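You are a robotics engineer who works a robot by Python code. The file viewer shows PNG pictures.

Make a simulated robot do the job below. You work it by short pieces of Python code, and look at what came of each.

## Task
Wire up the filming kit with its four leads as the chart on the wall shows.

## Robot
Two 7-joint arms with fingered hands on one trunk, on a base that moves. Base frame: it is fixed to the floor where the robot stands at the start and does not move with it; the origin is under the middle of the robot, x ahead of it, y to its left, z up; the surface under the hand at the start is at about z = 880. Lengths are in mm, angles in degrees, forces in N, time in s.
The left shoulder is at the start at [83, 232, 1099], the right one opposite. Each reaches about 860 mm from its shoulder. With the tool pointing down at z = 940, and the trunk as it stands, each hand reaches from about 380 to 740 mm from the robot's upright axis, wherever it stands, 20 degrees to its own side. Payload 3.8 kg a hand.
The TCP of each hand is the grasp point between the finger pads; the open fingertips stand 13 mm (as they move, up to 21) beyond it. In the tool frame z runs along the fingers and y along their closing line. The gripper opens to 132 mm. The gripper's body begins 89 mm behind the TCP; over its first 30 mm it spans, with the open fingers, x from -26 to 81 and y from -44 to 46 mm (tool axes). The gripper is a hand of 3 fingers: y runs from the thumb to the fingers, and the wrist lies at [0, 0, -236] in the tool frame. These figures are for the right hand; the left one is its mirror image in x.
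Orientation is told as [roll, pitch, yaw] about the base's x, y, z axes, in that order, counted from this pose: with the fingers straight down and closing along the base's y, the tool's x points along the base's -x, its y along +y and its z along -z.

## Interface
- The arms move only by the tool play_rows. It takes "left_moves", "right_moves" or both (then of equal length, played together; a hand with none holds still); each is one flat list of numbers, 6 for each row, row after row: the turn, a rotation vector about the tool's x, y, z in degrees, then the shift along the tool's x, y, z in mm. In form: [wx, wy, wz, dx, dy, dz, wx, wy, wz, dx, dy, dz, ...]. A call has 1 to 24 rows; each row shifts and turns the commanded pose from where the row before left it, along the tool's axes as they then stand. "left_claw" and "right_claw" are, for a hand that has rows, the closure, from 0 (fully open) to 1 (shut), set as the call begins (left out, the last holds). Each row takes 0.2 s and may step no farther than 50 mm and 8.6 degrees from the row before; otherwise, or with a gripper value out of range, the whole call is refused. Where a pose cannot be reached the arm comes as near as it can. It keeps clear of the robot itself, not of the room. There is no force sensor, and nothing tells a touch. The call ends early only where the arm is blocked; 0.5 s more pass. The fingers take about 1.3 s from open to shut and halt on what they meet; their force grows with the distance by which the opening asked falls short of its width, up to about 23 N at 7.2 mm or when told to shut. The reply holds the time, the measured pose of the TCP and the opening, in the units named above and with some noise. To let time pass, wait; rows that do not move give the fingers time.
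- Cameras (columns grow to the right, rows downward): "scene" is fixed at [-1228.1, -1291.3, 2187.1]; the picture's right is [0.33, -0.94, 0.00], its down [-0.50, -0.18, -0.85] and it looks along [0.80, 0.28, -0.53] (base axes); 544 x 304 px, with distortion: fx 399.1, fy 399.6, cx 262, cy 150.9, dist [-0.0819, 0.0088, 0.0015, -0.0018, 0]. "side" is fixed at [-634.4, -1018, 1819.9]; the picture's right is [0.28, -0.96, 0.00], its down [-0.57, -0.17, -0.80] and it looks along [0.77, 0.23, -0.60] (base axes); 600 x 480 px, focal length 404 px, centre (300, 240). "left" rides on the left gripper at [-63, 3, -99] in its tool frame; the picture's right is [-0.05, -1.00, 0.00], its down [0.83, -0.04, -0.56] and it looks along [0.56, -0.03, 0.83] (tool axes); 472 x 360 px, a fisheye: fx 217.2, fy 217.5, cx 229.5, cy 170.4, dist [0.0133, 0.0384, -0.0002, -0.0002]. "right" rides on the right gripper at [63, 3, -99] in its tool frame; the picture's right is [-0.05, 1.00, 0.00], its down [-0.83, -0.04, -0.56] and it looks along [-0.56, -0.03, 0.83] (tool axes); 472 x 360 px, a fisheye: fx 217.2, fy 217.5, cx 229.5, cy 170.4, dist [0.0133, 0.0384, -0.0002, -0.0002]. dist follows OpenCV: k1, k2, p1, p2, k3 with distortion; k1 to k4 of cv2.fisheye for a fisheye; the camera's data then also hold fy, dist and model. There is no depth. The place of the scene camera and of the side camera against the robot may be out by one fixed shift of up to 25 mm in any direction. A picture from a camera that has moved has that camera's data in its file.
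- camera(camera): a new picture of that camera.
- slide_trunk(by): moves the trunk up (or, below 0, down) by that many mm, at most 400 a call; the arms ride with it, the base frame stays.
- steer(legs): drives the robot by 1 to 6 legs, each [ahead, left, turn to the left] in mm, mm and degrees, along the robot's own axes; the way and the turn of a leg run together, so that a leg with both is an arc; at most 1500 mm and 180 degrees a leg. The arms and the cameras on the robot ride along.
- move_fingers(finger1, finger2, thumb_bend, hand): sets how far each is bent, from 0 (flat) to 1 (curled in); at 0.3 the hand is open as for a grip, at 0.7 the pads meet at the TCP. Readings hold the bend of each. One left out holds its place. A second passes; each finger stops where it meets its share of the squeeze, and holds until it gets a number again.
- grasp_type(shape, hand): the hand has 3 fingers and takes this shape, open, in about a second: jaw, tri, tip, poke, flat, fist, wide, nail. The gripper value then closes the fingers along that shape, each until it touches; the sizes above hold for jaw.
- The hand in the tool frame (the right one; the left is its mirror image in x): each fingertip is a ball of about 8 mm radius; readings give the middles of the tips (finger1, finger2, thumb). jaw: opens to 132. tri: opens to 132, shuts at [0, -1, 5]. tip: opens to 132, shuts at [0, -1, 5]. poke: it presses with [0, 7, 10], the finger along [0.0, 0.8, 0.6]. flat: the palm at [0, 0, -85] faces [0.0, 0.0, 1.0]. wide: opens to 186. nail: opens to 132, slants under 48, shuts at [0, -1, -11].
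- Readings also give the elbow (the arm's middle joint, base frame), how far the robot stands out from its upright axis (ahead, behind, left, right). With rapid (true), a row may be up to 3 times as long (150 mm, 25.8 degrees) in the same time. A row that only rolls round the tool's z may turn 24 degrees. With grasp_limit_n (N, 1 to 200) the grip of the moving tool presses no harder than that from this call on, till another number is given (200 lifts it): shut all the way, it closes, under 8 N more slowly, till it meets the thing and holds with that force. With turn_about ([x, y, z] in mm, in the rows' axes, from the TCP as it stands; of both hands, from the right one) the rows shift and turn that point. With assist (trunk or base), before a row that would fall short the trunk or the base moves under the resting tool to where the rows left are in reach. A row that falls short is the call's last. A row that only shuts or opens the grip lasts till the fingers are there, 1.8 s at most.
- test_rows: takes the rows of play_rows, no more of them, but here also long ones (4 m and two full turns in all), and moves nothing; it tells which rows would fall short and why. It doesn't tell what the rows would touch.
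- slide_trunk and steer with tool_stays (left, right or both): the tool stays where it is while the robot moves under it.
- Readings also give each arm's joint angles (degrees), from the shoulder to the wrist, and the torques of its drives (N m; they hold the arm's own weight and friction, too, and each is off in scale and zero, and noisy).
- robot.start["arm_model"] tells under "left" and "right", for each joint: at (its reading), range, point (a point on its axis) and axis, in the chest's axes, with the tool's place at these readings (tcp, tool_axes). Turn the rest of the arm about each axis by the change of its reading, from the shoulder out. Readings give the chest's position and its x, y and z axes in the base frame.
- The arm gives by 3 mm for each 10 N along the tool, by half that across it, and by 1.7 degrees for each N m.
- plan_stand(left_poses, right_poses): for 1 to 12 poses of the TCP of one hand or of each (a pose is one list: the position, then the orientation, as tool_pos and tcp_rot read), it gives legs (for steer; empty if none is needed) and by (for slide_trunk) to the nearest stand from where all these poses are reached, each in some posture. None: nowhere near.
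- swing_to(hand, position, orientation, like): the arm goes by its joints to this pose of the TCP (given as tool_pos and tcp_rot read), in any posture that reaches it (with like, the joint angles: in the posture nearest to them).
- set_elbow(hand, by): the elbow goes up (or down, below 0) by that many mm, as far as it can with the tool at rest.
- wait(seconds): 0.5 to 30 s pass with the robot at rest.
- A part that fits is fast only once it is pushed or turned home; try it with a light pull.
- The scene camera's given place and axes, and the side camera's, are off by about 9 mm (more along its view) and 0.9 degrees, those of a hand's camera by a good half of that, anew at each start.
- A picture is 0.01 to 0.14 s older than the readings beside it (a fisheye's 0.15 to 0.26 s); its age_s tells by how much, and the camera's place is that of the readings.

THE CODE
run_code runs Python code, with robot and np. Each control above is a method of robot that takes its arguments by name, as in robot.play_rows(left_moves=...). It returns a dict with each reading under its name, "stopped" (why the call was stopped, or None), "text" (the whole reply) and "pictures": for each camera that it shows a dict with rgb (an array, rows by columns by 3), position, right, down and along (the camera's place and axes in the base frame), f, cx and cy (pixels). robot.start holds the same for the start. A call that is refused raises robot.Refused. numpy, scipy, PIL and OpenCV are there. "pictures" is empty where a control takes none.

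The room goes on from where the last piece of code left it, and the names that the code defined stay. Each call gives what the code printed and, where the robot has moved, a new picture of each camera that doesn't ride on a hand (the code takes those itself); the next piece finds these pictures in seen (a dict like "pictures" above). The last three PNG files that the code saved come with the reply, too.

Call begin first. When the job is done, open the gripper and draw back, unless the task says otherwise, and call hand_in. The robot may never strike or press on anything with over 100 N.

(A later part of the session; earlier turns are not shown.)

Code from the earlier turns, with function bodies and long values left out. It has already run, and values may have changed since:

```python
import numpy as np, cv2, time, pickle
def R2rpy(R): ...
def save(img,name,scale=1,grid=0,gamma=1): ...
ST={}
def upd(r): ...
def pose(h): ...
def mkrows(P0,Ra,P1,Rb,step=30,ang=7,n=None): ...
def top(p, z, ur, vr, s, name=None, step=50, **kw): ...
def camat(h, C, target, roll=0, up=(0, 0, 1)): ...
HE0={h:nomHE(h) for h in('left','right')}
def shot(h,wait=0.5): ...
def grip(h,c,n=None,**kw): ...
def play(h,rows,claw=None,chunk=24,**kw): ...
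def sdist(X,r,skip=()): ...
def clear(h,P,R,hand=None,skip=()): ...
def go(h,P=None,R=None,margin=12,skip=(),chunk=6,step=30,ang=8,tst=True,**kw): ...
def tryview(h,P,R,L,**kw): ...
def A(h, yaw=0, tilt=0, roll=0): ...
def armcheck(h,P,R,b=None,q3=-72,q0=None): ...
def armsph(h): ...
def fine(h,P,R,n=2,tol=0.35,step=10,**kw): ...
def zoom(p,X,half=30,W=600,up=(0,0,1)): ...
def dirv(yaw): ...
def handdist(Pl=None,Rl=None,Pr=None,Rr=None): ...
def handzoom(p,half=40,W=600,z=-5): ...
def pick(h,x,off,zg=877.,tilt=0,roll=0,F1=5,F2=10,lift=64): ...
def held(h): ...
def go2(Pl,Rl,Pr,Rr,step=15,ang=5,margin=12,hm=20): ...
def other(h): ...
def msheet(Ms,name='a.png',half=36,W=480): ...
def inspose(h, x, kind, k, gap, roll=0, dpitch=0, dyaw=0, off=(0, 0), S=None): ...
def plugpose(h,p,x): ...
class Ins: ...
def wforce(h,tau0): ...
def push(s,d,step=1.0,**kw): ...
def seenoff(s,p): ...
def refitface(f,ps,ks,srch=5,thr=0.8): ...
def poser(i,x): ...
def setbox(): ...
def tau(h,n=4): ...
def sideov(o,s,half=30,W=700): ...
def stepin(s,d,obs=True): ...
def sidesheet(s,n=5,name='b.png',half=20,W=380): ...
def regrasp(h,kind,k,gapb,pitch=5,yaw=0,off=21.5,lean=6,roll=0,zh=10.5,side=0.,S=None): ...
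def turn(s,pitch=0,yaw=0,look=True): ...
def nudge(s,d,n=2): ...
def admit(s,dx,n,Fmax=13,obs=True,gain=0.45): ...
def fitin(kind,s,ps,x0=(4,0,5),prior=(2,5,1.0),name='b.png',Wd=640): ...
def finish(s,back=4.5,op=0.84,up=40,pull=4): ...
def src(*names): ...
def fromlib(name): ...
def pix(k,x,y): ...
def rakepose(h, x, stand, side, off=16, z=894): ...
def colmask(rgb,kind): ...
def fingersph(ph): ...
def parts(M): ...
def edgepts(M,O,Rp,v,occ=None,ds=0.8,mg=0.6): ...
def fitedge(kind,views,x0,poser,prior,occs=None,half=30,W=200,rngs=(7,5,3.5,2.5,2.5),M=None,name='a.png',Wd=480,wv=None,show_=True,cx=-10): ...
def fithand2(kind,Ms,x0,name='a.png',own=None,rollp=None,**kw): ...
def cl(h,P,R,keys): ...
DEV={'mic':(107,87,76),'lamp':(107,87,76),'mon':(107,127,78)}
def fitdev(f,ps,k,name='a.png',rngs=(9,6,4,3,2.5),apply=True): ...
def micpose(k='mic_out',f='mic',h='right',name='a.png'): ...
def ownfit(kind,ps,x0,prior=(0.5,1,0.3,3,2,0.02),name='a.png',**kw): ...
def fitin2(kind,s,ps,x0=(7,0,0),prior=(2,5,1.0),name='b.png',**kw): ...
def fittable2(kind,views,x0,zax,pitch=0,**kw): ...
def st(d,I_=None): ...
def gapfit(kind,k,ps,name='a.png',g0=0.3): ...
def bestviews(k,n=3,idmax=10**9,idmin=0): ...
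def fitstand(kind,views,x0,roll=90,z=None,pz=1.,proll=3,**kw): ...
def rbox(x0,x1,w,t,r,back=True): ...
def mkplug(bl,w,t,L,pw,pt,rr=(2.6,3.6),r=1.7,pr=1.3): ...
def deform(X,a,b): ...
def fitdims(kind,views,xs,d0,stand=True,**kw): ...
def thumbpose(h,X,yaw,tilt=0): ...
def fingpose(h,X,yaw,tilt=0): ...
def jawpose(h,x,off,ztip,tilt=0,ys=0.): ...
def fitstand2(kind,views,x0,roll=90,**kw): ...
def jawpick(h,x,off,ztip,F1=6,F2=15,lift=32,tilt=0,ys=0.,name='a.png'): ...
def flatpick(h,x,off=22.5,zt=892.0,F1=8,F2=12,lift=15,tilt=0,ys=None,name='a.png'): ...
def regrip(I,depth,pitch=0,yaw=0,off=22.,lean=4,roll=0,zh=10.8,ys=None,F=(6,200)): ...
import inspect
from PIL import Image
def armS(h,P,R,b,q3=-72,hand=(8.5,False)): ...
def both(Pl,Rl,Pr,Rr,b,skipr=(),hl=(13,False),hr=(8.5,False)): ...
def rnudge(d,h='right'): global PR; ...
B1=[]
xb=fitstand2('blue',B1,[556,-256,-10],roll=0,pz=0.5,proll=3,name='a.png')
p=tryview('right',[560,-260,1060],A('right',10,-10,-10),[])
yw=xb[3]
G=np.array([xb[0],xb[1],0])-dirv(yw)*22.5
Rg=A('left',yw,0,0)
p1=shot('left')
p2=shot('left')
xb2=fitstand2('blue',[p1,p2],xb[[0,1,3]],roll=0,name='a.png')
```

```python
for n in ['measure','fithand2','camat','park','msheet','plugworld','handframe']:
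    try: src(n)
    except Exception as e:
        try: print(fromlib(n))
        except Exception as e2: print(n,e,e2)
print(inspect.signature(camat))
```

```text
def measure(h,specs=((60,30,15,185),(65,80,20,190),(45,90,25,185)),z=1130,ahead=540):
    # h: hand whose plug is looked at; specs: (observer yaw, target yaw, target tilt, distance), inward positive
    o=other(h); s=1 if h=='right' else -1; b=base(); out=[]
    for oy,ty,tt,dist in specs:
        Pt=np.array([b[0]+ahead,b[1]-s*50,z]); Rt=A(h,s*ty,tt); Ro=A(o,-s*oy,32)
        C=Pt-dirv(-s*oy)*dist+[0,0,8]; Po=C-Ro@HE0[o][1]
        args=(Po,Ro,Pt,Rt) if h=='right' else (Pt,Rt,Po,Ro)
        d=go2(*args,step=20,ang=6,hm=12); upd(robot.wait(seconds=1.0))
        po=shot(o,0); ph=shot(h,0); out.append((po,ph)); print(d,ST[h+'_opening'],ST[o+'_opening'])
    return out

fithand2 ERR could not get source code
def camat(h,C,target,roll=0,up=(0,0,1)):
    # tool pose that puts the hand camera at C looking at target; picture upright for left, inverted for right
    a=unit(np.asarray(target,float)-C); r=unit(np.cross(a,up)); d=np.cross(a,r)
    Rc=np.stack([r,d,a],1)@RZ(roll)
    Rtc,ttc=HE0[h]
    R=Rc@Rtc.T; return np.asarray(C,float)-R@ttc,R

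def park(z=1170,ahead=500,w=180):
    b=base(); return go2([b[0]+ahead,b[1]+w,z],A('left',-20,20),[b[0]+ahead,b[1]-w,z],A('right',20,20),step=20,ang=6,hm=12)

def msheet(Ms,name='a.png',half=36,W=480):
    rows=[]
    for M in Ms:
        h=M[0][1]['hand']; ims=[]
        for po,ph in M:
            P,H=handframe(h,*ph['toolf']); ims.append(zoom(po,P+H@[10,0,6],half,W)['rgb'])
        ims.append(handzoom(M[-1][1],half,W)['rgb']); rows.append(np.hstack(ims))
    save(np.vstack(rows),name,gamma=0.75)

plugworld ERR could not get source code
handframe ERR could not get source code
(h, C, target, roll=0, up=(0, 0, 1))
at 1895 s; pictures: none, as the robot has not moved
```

```python
def measure2(h,Pt,specs):
    o=other(h); s=1 if h=='right' else -1; out=[]
    for oy,ty,tt,dist in specs:
        Pt=np.asarray(Pt,float); Rt=A(h,s*ty,tt); Ro=A(o,-s*oy,32)
        C=Pt-dirv(-s*oy)*dist+[0,0,8]; Po=C-Ro@HE0[o][1]
        args=(Po,Ro,Pt,Rt) if h=='right' else (Pt,Rt,Po,Ro)
        d=go2(*args,step=20,ang=6,hm=12); upd(robot.wait(seconds=1.0))
        po=shot(o,0); ph=shot(h,0); out.append((po,ph)); print(d,ST[h+'_opening'],ST[o+'_opening'])
    return out
go('left',[560,-275,1000],A('left',0,5),step=15)
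grip('right',0.0)
go('right',[570,-470,1000],A('right',60,25))
M=measure2('left',[575,-280,1005],((70,25,8,190),(85,55,12,190)))
msheet([M],'b.png')
xB=fithand2('blue',M,np.array([22.3,1,8.5,0,0,0.]),own=[M[-1][1]]); print(xB)
```

```text
43.2 9.4 130.5
43.3 9.4 130.5
left [22.31  1.96  8.72  0.44  1.09  2.34] view offs [ 0.43 -0.07  0.06 -0.05] tip [31.3   2.03  8.89]
[22.30585231  1.95766362  8.71556675  0.43575105  1.08621644  2.34168246  0.42832967 -0.07128599  0.05943279 -0.05316849]
at 1905 s; pictures: scene, side, b.png, a.png
```

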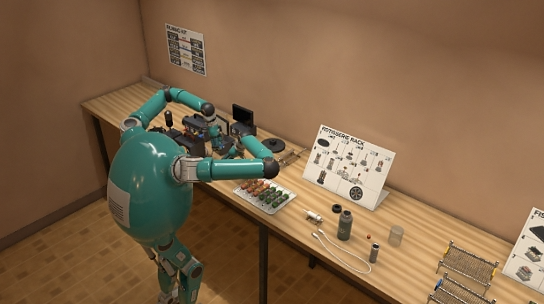

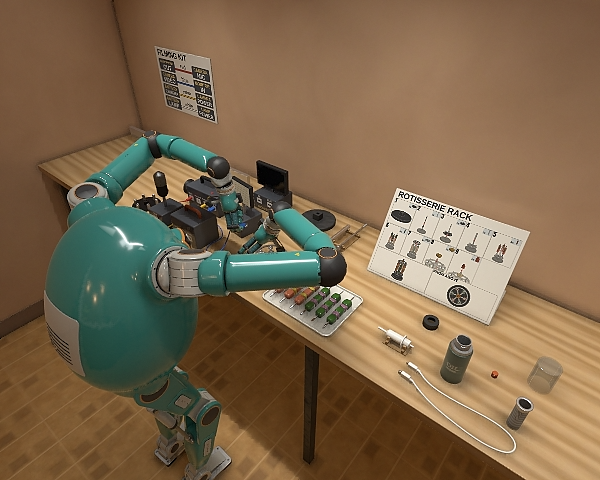

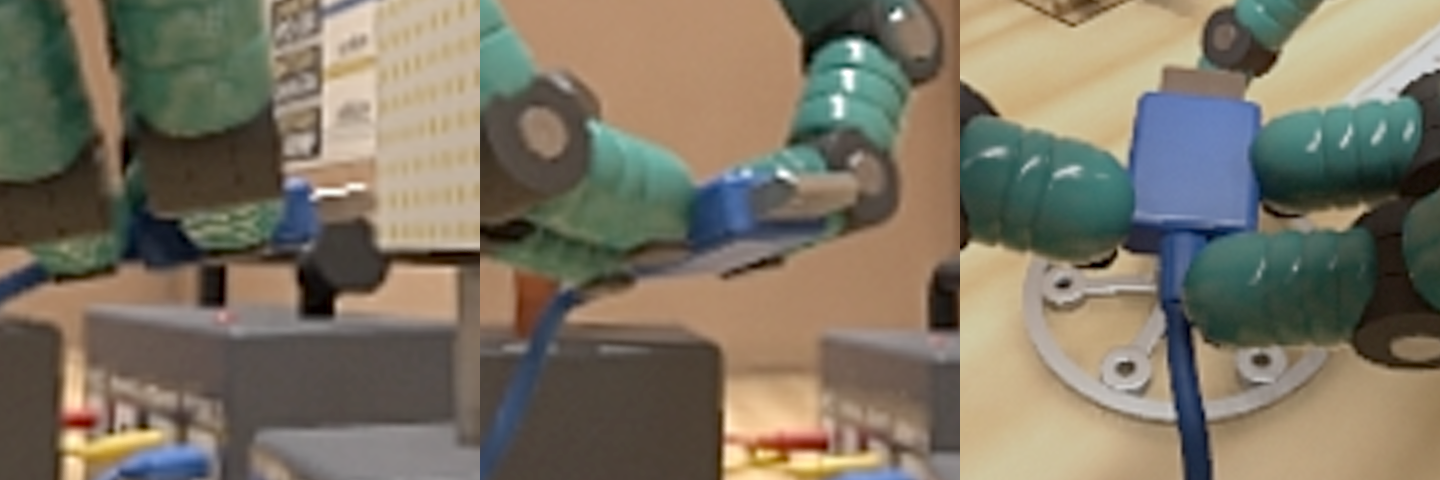

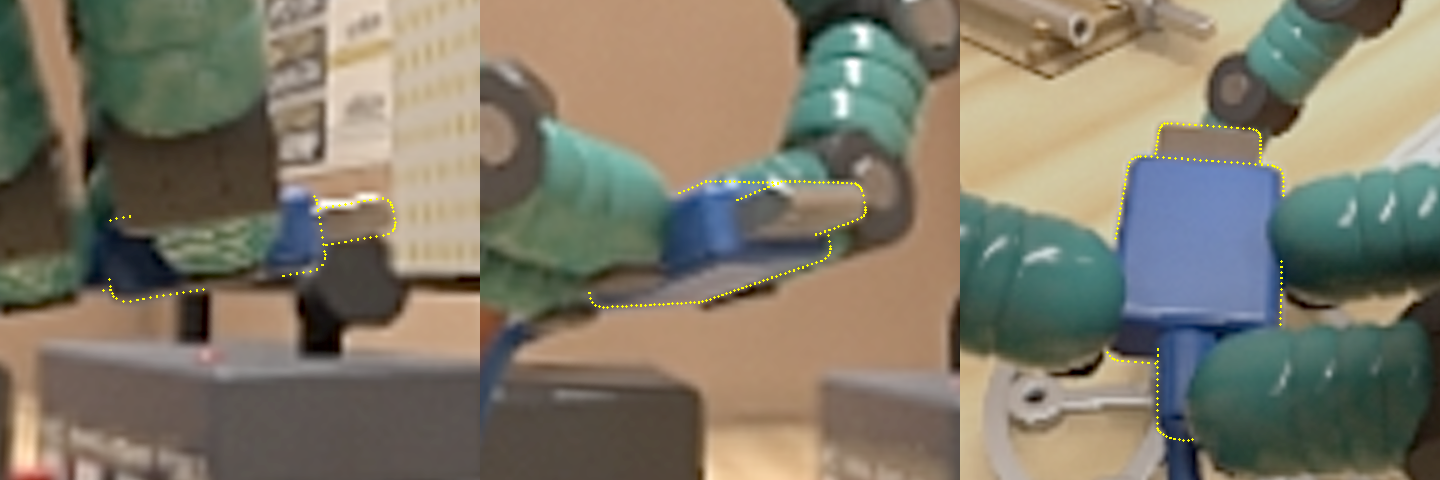

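```python
xB=xB[:6]
go('right',[560,-450,1040],A('right',65,20))
go('left',[570,-250,1040],A('left',0,0),step=15)
O=[]
for P in [[590,-170,1115],[630,-65,1115],[715,-60,1115]]:
    print(go('left',P,A('left',0,0),step=15),ST['left_opening']); O.append(shot('right'))
save(np.hstack([zoom(p,np.array([610,-130,970.]),170,620)['rgb'] for p in O]),'a.png',gamma=0.7)
```

```text
(83.2, 'panel', [12, 34, -16]) 9.4
(61.6, 'panel', [12, 34, -16]) 9.4
(25.4, 'panel', [12, 34, -16]) 9.4
at 1917 s; pictures: scene, side, a.png
```

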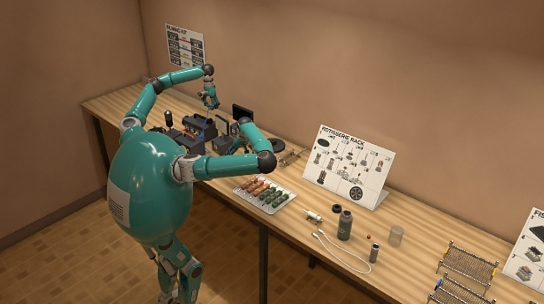

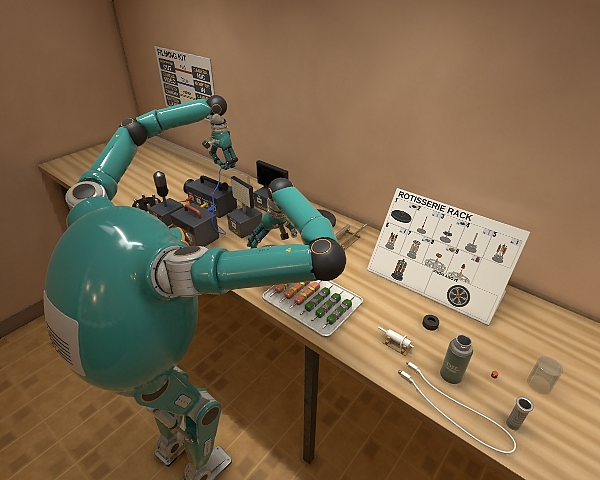

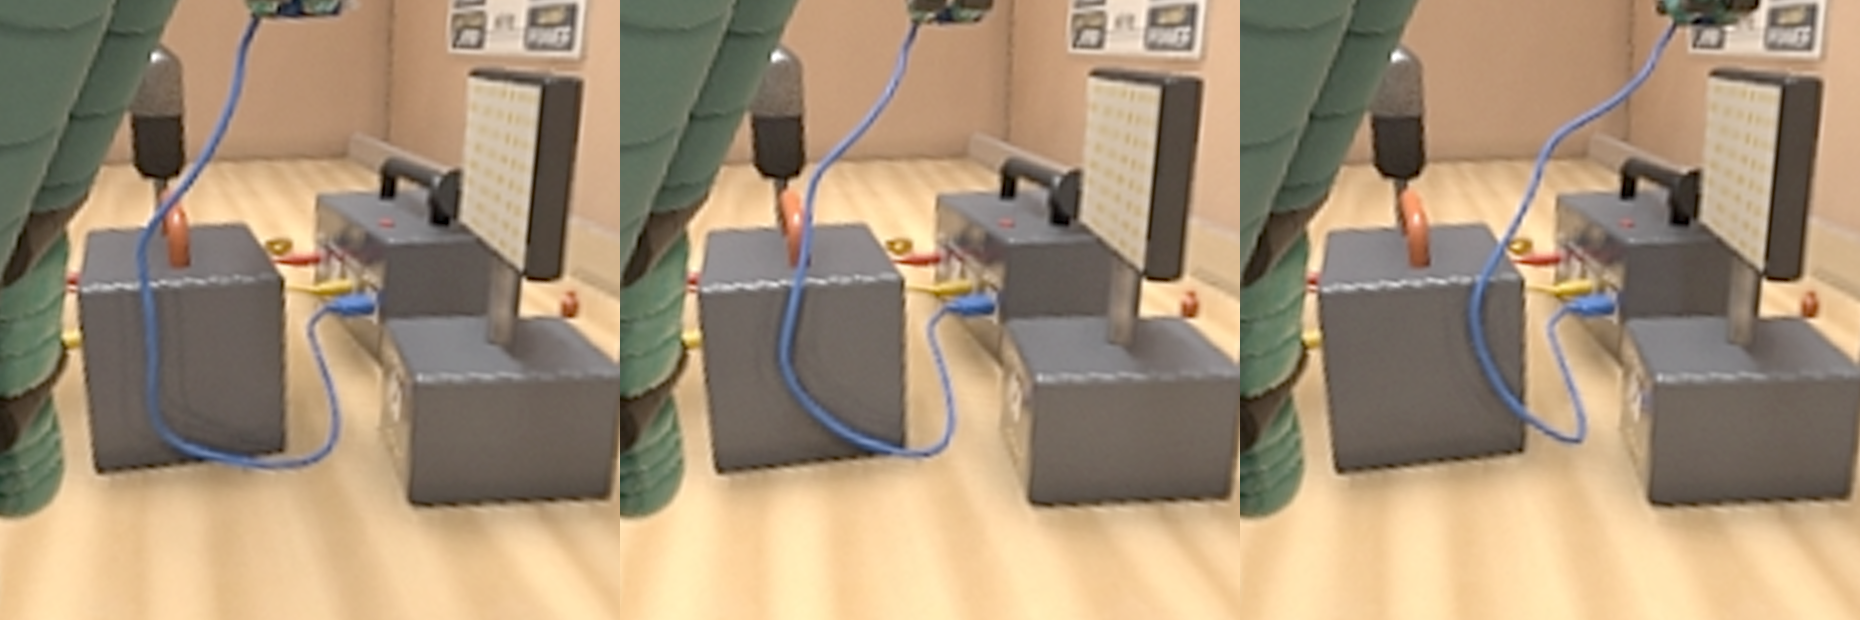

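```python
O=[]
P8,R8=inspose('left',xB,'blue','mon_in',5); print(P8,R2rpy(R8),clear('left',P8,R8),armcheck('left',P8,R8,q3=-84))
for P in [[790,-55,1110],[818,-70,1060],[816,-90,1000]]:
    print(go('left',P,R8,step=12,margin=8),ST['left_opening'],sdist(*armsph('left')),np.round(ST['left_joint angles'])); O.append(shot('right'))
save(np.hstack([zoom(p,np.array([640,-130,970.]),170,620)['rgb'] for p in O]),'a.png',gamma=0.7)
p=shot('left',0); Image.fromarray(p['rgb'].astype(np.uint8)).resize((944,720),Image.LANCZOS).rotate(180).save('b.png')
```

```text
[ 812.72689014 -104.76364728  916.78909703] [  2.35028327  -1.0674707  179.7201507 ] (12.4, 'panel', [-70, 10, -110]) ([99, 31, -84, 34, 102, -84, -68], np.float64(0.0), [532.0, -8.0, 1178.0], 23, 'panel')
(25.8, 'panel', [-12, 34, -16]) 9.4 (np.float64(127.11058636629897), 'michead', np.int64(13)) [ 112.   42.  -75.   37.  100. -104.  -69.]
(53.2, 'scr', [12, 37, -20]) 9.3 (np.float64(133.61605108040814), 'panel', np.int64(21)) [ 111.   31.  -80.   19.  100. -100.  -78.]
move off by [ 1.3 -2.7 -0.3] 0.2
(19.7, 'panel', [-70, 10, -110]) 9.3 (np.float64(87.95608331207876), 'panel', np.int64(22)) [105.  32. -78.  29.  99. -94. -71.]
at 1924 s; pictures: scene, side, a.png, b.png
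```

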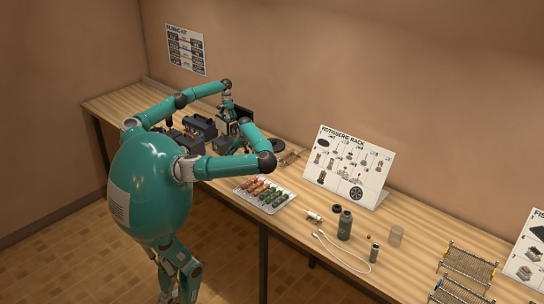

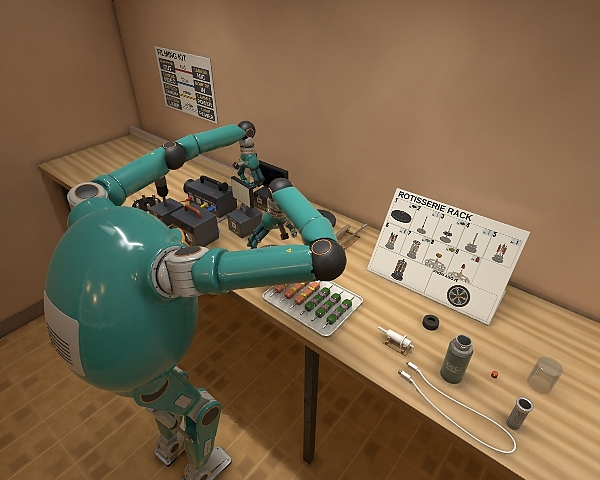

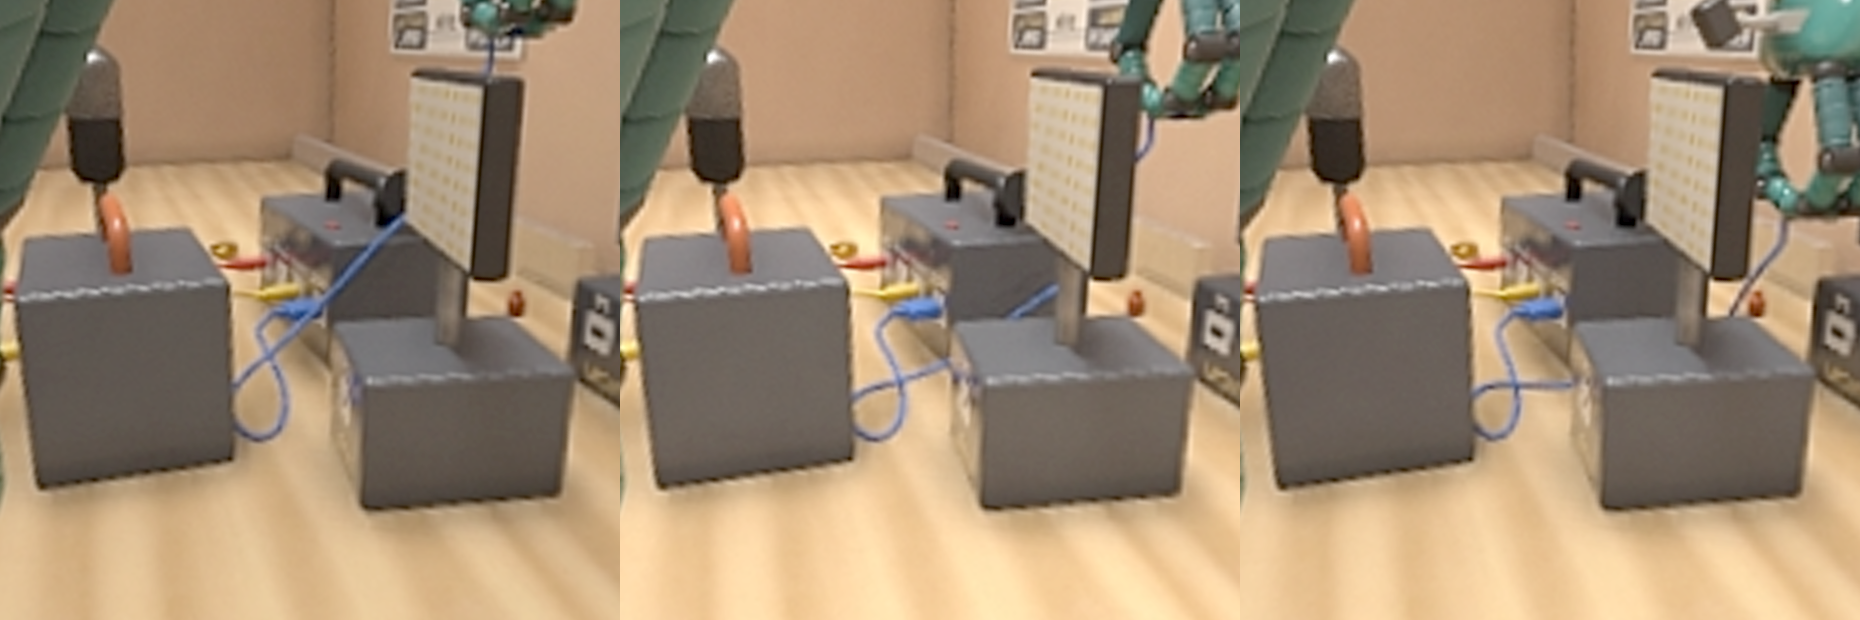

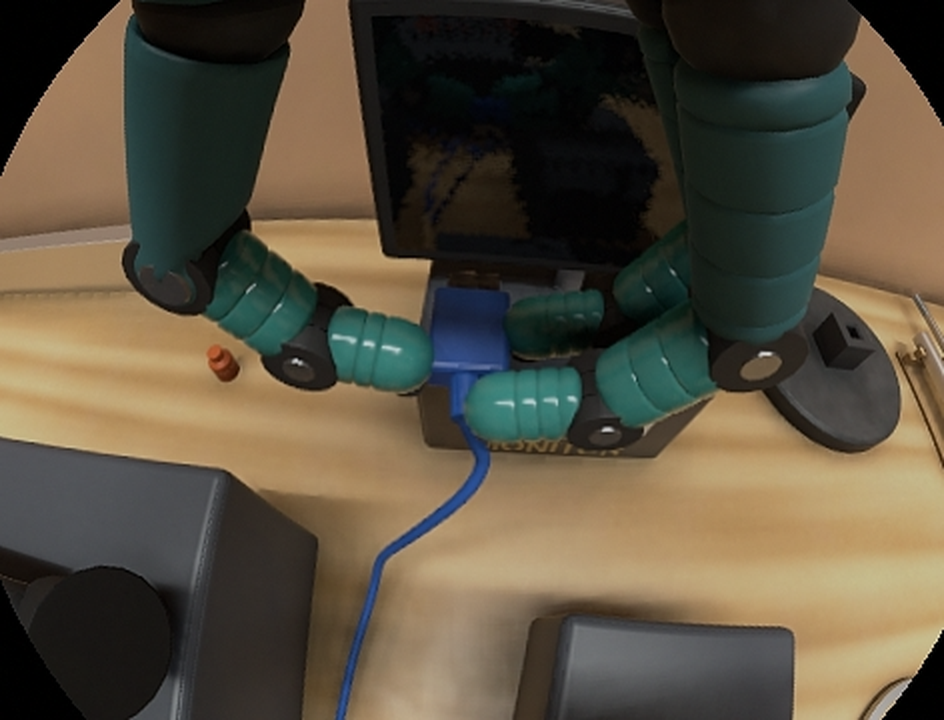

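```python
P7,R7=inspose('left',xB,'blue','mon_in',7)
print(go('left',P7+[0,5,35],R7,step=10,margin=5)); W=[shot('left')]
upd(robot.set_elbow(hand='left',by=15))
fine('left',P7,R7,n=1,step=6); W.append(shot('left')); print(sdist(*armsph('left')),np.round(ST['left_joint angles']),clear('left',*pose('left')))
xo=ownfit('blue',W,xB,prior=(0.3,0.5,0.3,2,1,1),name='b.png')
I=Ins('left',xB,'blue','mon_in'); I.look(); I.to(5); I.sheet()
grip('right',1.0,grasp_limit_n=200)
print(go('right',[700,-400,1040],A('right',20,20,-20)),handdist())
```

```text
(9.8, 'panel', [-70, 10, -110])
(np.float64(26.212714701876024), 'panel', np.int64(23)) [100.  32. -89.  35. 107. -83. -68.] (11.9, 'panel', [-70, 10, -110])
own [22.63  2.23  8.58  0.67  0.22  2.74] tip [31.62  2.33  8.62] was [31.3   2.03  8.89]
tip(depth,left,up): est [-5.92 -0.13 -1.07] seen [-5.92 -0.13 -1.07] read [-5.81  0.23 -0.94] plate [-0.35  0.23] rms 8 vis 0.70 open 9.3
tip(depth,left,up): est [-4.97  0.66 -0.15] seen [-4.87  0.79 -0.23] read [-4.68  1.78 -0.01] plate [-0.99  0.4 ] rms 8 vis 0.63 open 9.3
(116.7, 'skew', [12, 4, 4]) 247.1
at 1940 s; pictures: scene, side, b.png, a.png
```

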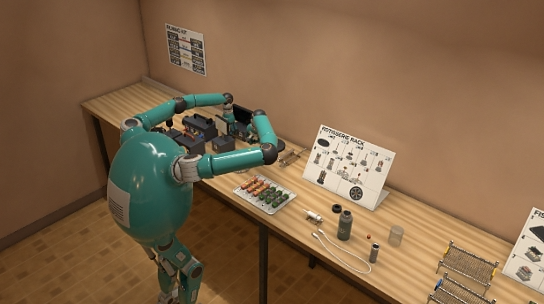

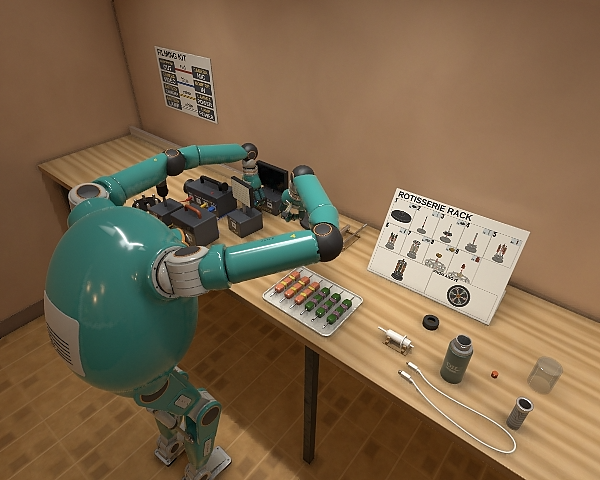

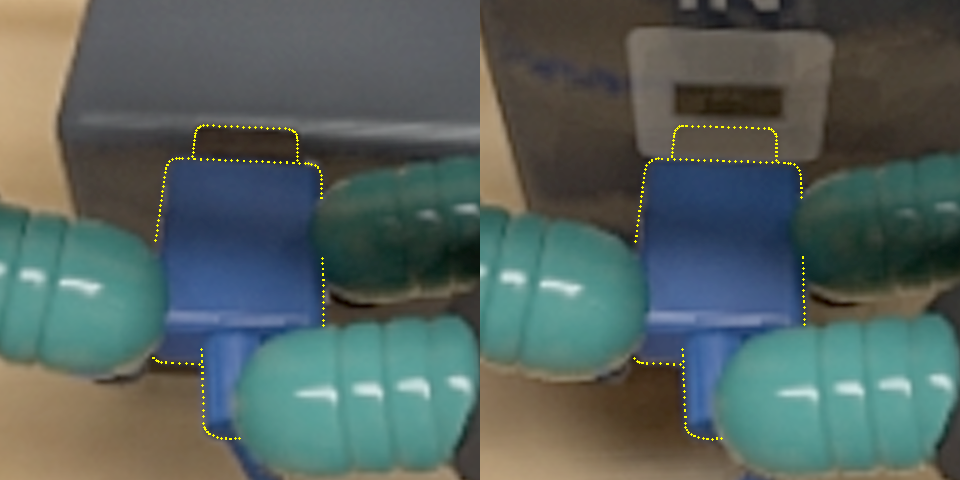

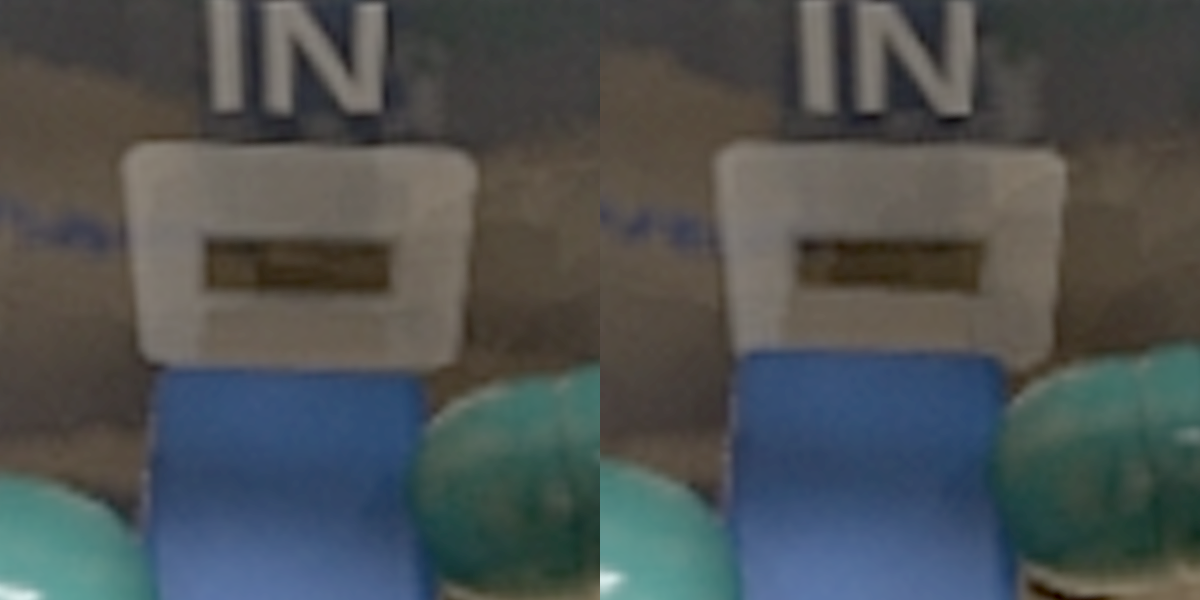

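```python
Rp=A('right',0,18,-45)
print(DEV['mon'],armcheck('right',[868,-181,968],Rp))
for P in [[800,-300,1020],[860,-230,1000],[868,-181,982]]:
    print(go('right',P,Rp,margin=3,step=15),handdist(),np.round(ST['right_joint angles']),sdist(*armsph('right')))
a=shot('right'); print(a['toolf'][0],cl('right',*pose('right'),['scr','mon','panel']))
save(handzoom(a,70,700)['rgb'],'a.png',gamma=0.7)
```

```text
(107, 127, 78) ([97, 21, -72, 37, 116, -47, -60], np.float64(0.0), [536.0, -488.0, 1148.0], 101, 'panel')
(87.2, 'panel', [12, 48, -41]) 128.5 [ 89.  50. -65.  79. 105. -48. -42.] (np.float64(200.23795705471503), 'skew', np.int64(13))
(16.5, 'scr', [-12, 1, 4]) 61.9 [ 94.  31. -64.  51. 108. -51. -53.] (np.float64(146.81670733729842), 'panel', np.int64(27))
(5.0, 'scr', [-12, 1, 4]) 22.4 [ 96.  20. -63.  36. 107. -51. -59.] (np.float64(103.24014275080017), 'panel', np.int64(26))
[ 866.93025295 -180.83105358  982.15384797] {'scr': 5.4, 'mon': 10.7, 'panel': 51.0}
at 1946 s; pictures: scene, side, a.png
```

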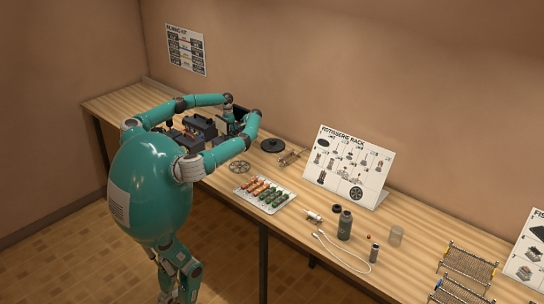

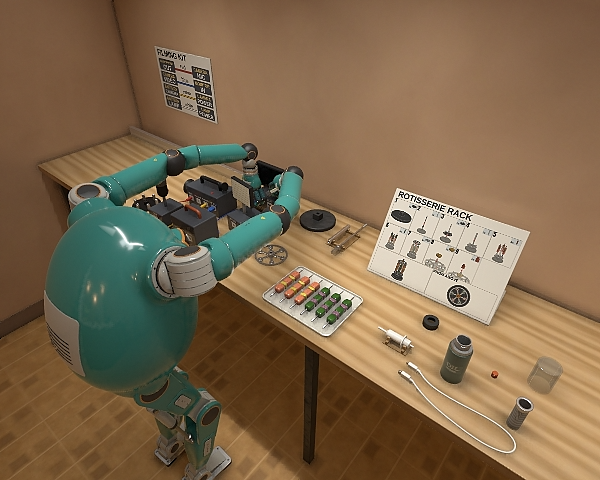

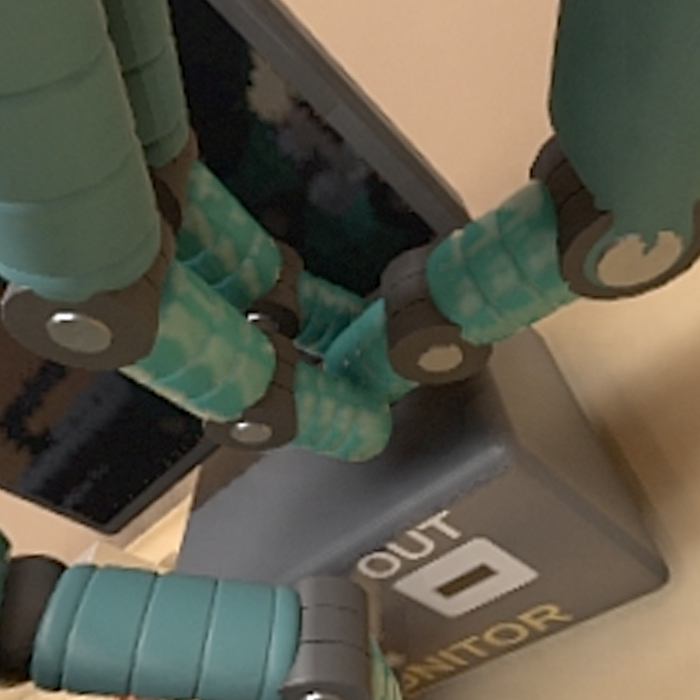

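```python
PR,RR=pose('right'); PR=a['toolf'][0].copy(); RR=Rp
Pn=np.array([868,-177,976.]); play('right',mkrows(*pose('right'),Pn,Rp,3,1)); PR=Pn; upd(robot.wait(seconds=0.5)); TR0=tau('right')
for i in range(10):
    f=rnudge([0,0,-1.6])
    if f[2]<-7: break
print(ST['right_fingertips'],handdist()); I.look()
```

```text
R [ 868.  -177.   974.4] read [ 869.4 -176.8  974.7] F [ 0.1  0.2 -0.3]
   R [ 868.  -177.   972.8] read [ 869.1 -176.6  972.9] F [ 0.2  0.1 -0.3]
   R [ 868.  -177.   971.2] read [ 868.  -175.7  970.3] F [ 0.2  0.2 -0.2]
   R [ 868.  -177.   969.6] read [ 868.1 -175.9  968.9] F [-0.2 -0.3  0.1]
   R [ 868. -177.  968.] read [ 868.2 -176.2  969.1] F [-0.1  0.3 -2.9]
   R [ 868.  -177.   966.4] read [ 868.  -177.3  969. ] F [-0.6  0.  -4.4]
   R [ 868.  -177.   964.8] read [ 867.9 -176.7  968.1] F [-0.2  0.6 -5.3]
   R [ 868.  -177.   963.2] read [ 867.8 -176.7  968.4] F [-1.6  1.2 -8. ]
[[12.2, 2.0, 4.5], [-12.9, 1.3, 6.0], [-0.6, -2.9, 2.1]] 15.9
tip(depth,left,up): est [-5.2   0.37 -0.07] seen [-5.52  0.37  0.24] read [-5.16  0.57  0.64] plate [-0.18  0.74] rms 8 vis 0.63 open 9.3
at 1960 s; pictures: scene, side
```

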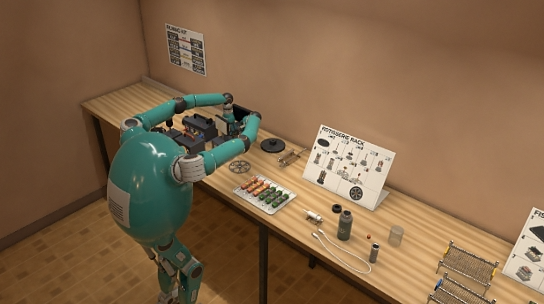

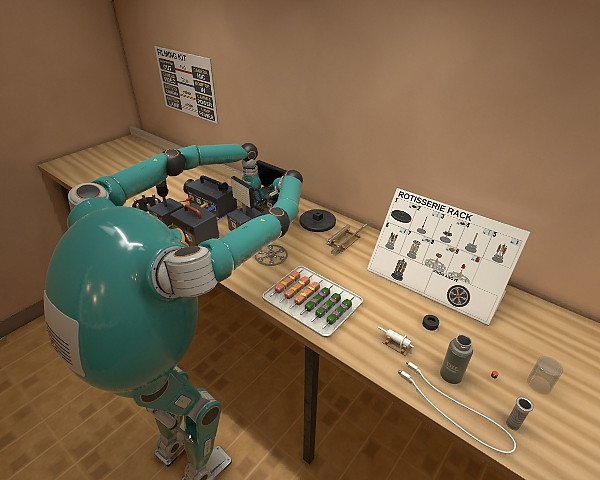

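```python
I.to(2.5,step=1.5); I.to(1.2,step=1); I.tau0=tau('left')
I.sheet()
```

```text
tip(depth,left,up): est [-2.34  0.42  0.02] seen [-2.15  0.42 -0.19] read [-2.03  1.28 -0.05] plate [-0.86  0.25] rms 9 vis 0.57 open 9.3
tip(depth,left,up): est [-1.69  0.24 -0.35] seen [-2.11  0.2  -0.09] read [-1.98  1.17  0.06] plate [-0.97  0.27] rms 10 vis 0.56 open 9.3
at 1965 s; pictures: scene, side, a.png
```

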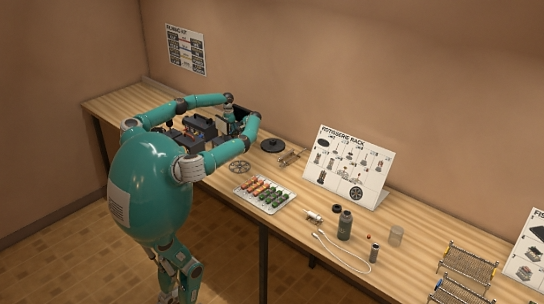

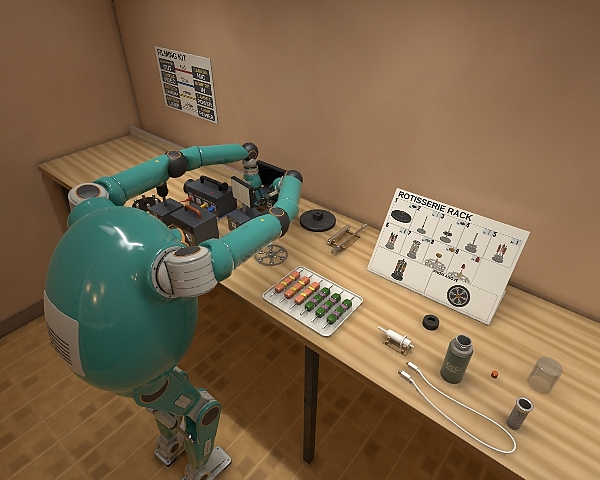

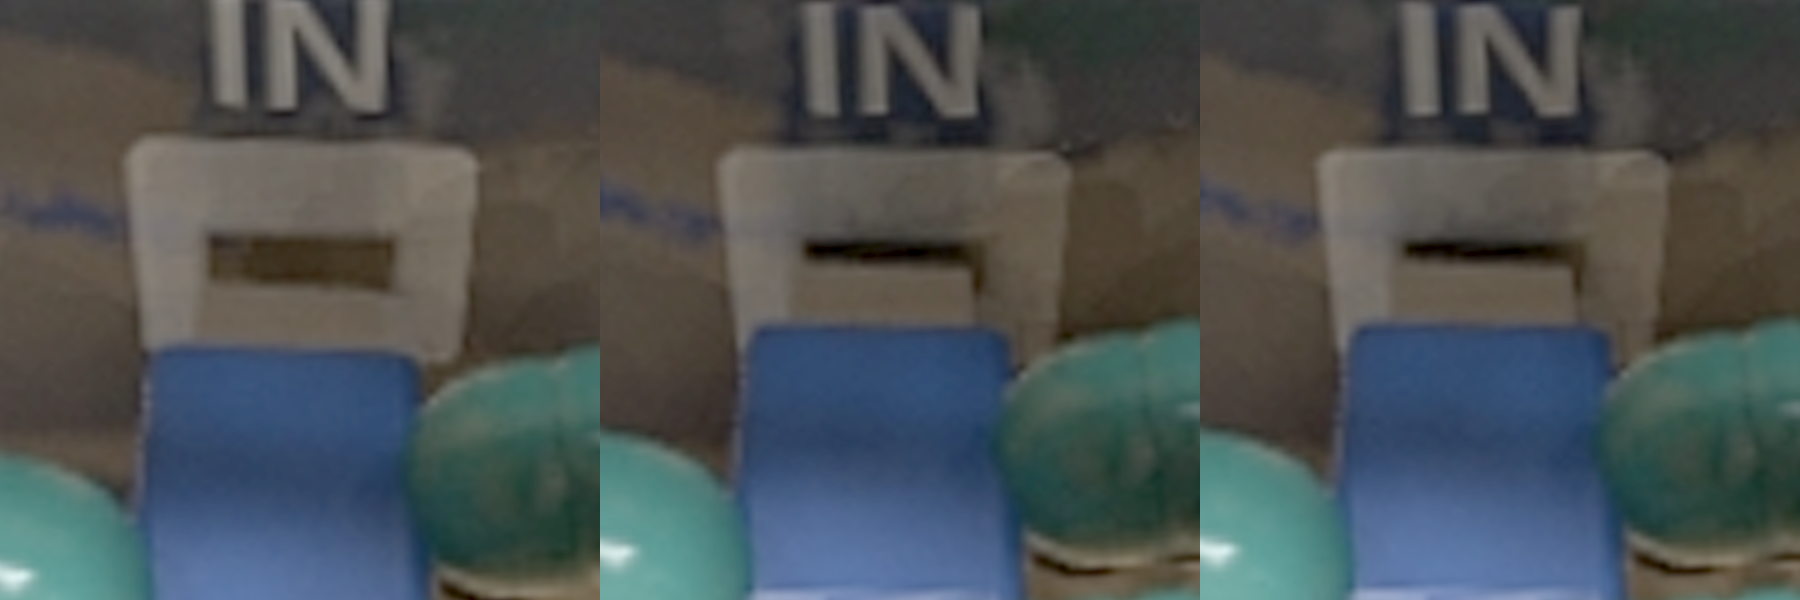

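```python
st((0.6,-0.8,0),I)
for i in range(6):
    st((1.0,0,0),I)
    if I.f[0]>4: break
I.sheet()
```

```text
tip(depth,left,up): est [-1.09 -0.56 -0.35] seen [-1.28 -0.95 -1.05] read [-1.14  0.08 -0.87] plate [-1.02  0.31] rms 9 vis 0.58 open 9.3
   step (0.6, -0.8, 0) F [0.2 0.1 0.1]
tip(depth,left,up): est [-0.09 -0.56 -0.35] seen [-0.84 -1.2   0.06] read [-0.72 -0.39  0.22] plate [-0.8   0.27] rms 10 vis 0.55 open 9.1
   step (1.0, 0, 0) F [ 0.1 -0.3  0.3]
tip(depth,left,up): est [ 0.91 -0.56 -0.35] seen [ 0.19 -1.37 -0.04] read [-0.07 -0.67 -0.28] plate [-0.71 -0.5 ] rms 10 vis 0.55 open 9.3
   step (1.0, 0, 0) F [ 2.2 -0.  -0.5]
tip(depth,left,up): est [ 1.91 -0.56 -0.35] seen [ 1.52 -1.01  0.23] read [1.54 0.25 0.29] plate [-1.26  0.08] rms 10 vis 0.48 open 9.3
   step (1.0, 0, 0) F [3.2 0.4 0.3]
tip(depth,left,up): est [ 2.91 -0.56 -0.35] seen [ 2.45 -1.07  0.21] read [ 1.83  0.88 -0.39] plate [-1.96 -1.21] rms 10 vis 0.48 open 8.9
   step (1.0, 0, 0) F [ 5.  -0.1 -0.2]
at 1973 s; pictures: scene, side, a.png
```

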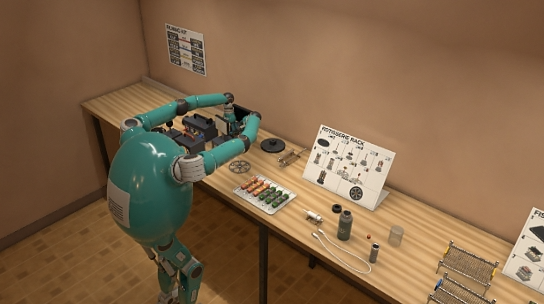

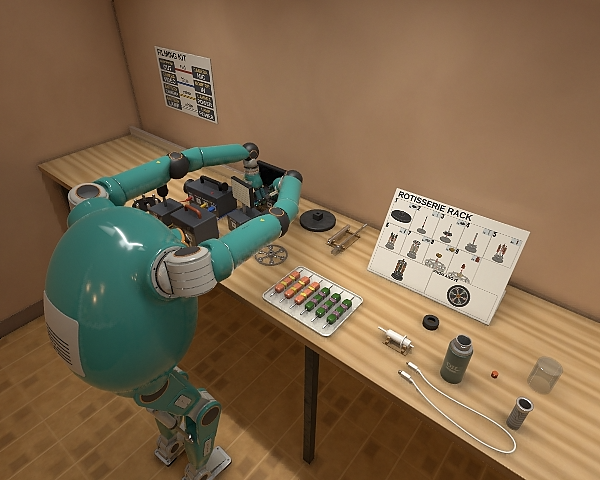

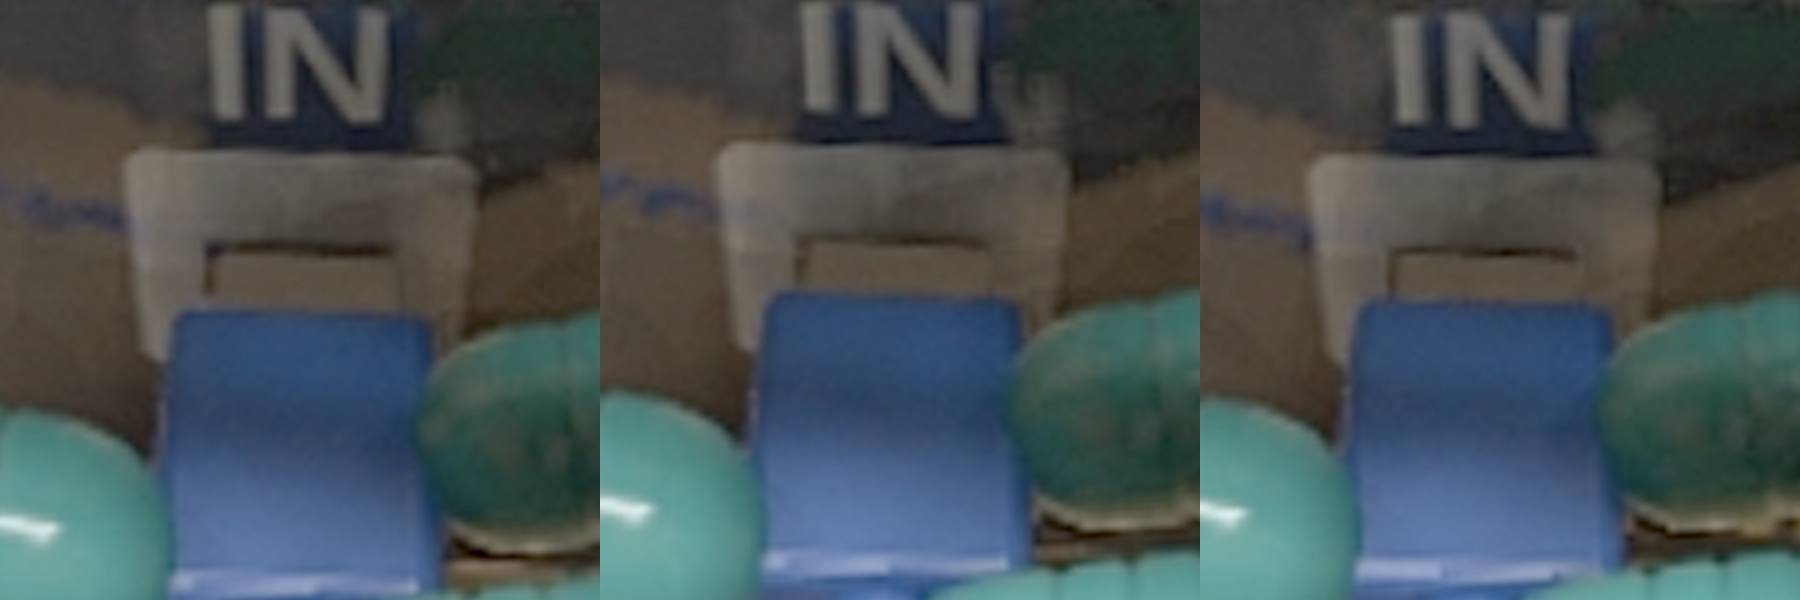

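```python
st((1.0,0.2,0),I); 
if I.f[0]<6.5: st((1.0,0,0),I)
print(ST['left_fingertips'],wforce('right',TR0).round(1))
st((-1.8,0,0),I)
if I.f[0]>2: st((-1.0,0,0),I)
x=fitin2('blue',I,[I.p],x0=(3,0,0),prior=(2,5,1.0)); print(x)
I.sheet()
```

```text
tip(depth,left,up): est [ 3.91 -0.36 -0.35] seen [ 3.83 -1.04 -0.01] read [ 3.52 -0.03 -0.29] plate [-1.02 -0.59] rms 9 vis 0.45 open 8.9
   step (1.0, 0.2, 0) F [ 6.9 -0.6  0.3]
[[-11.4, 7.3, -11.1], [11.5, 15.5, -10.0], [0.5, -16.9, -12.1]] [-2.3  1.1 -7.2]
tip(depth,left,up): est [ 2.11 -0.36 -0.35] seen [ 2.42 -1.13  0.48] read [2.18 0.56 0.27] plate [-1.7  -0.45] rms 9 vis 0.46 open 8.9
   step (-1.8, 0, 0) F [ 0.4 -0.3 -0.4]
[3.06272029 1.11716244 0.23721386]
at 1976 s; pictures: scene, side, b.png, a.png
```

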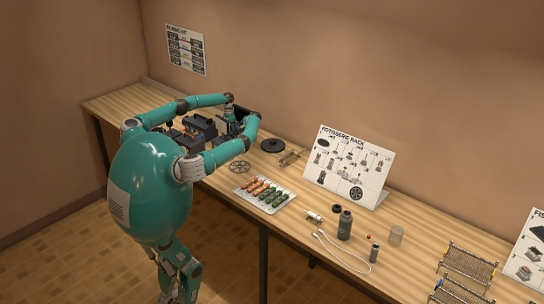

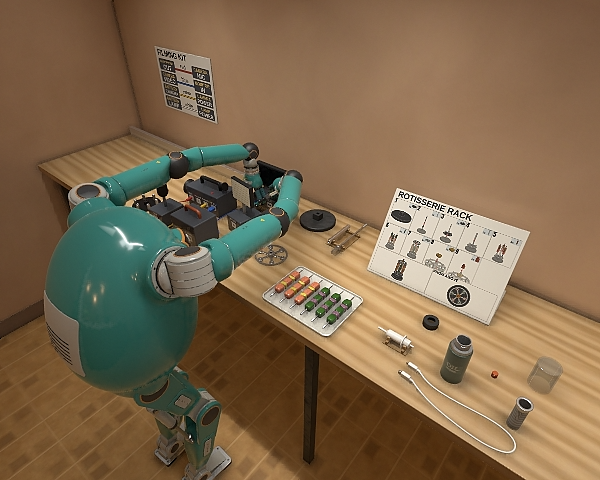

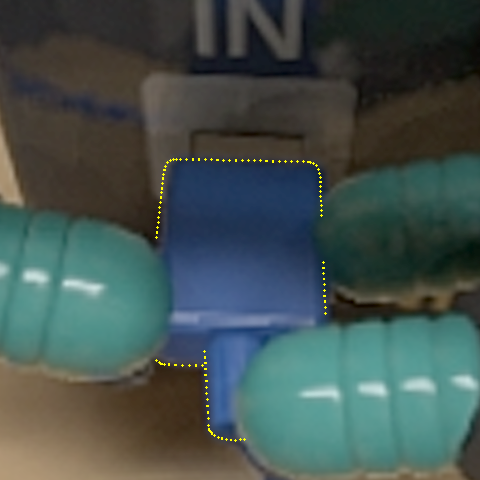

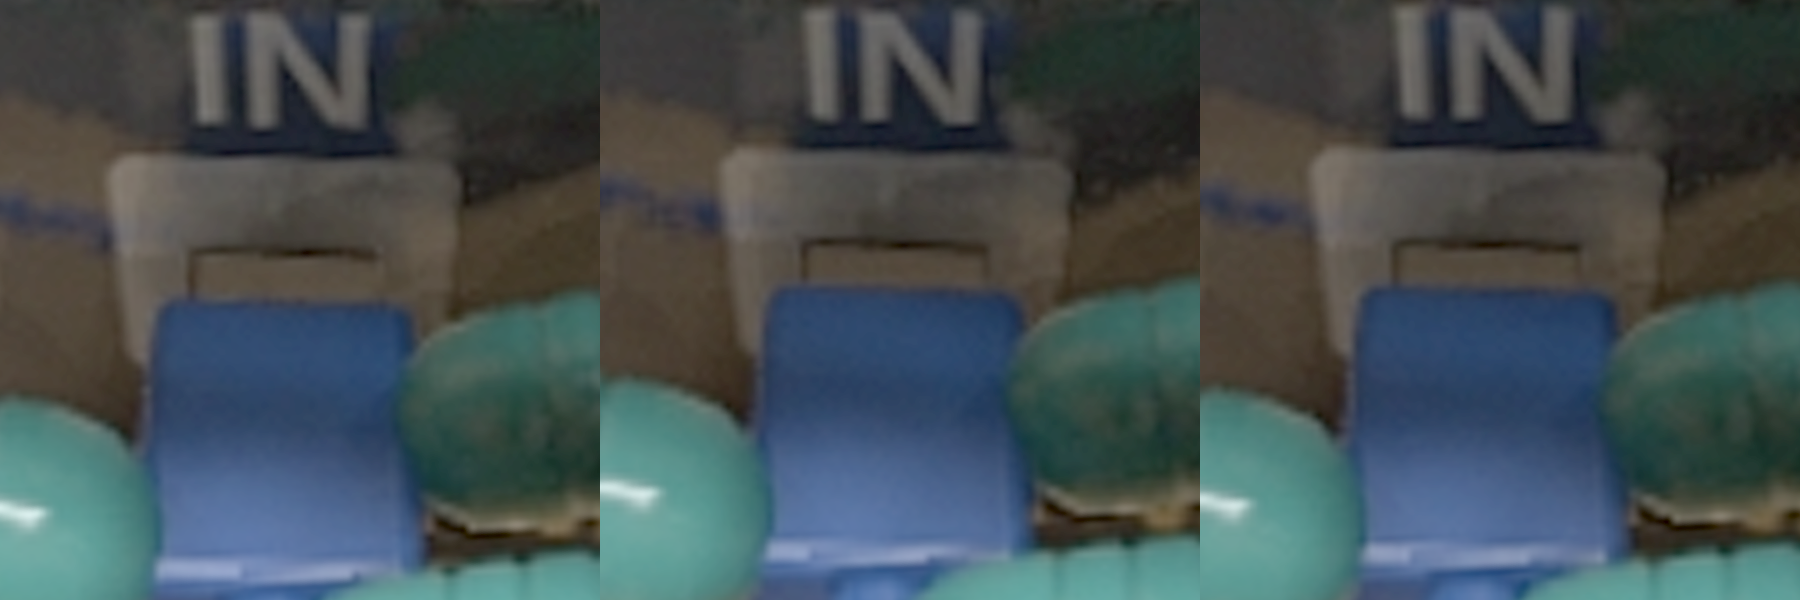

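```python
grip('left',0.80); I.look(False); a=I.p
x=fitin2('blue',I,[I.p],x0=(3,0,2),prior=(2,5,2.0)); print(x,ST['left_fingertips'])
save(handzoom(a,38,700)['rgb'],'a.png',gamma=0.6)
```

```text
tip(depth,left,up): est [ 2.11 -0.36 -0.35] seen [ 2.24 -0.9   0.69] read [2.02 0.5  0.49] plate [-1.41 -0.42] rms 9 vis 0.53 open 26.0
[ 2.57980743  2.34434721 -0.93758862] [[-12.2, 21.7, -11.4], [11.4, 22.1, -10.8], [0.6, -21.8, -11.5]]
at 1977 s; pictures: scene, side, b.png, a.png
```

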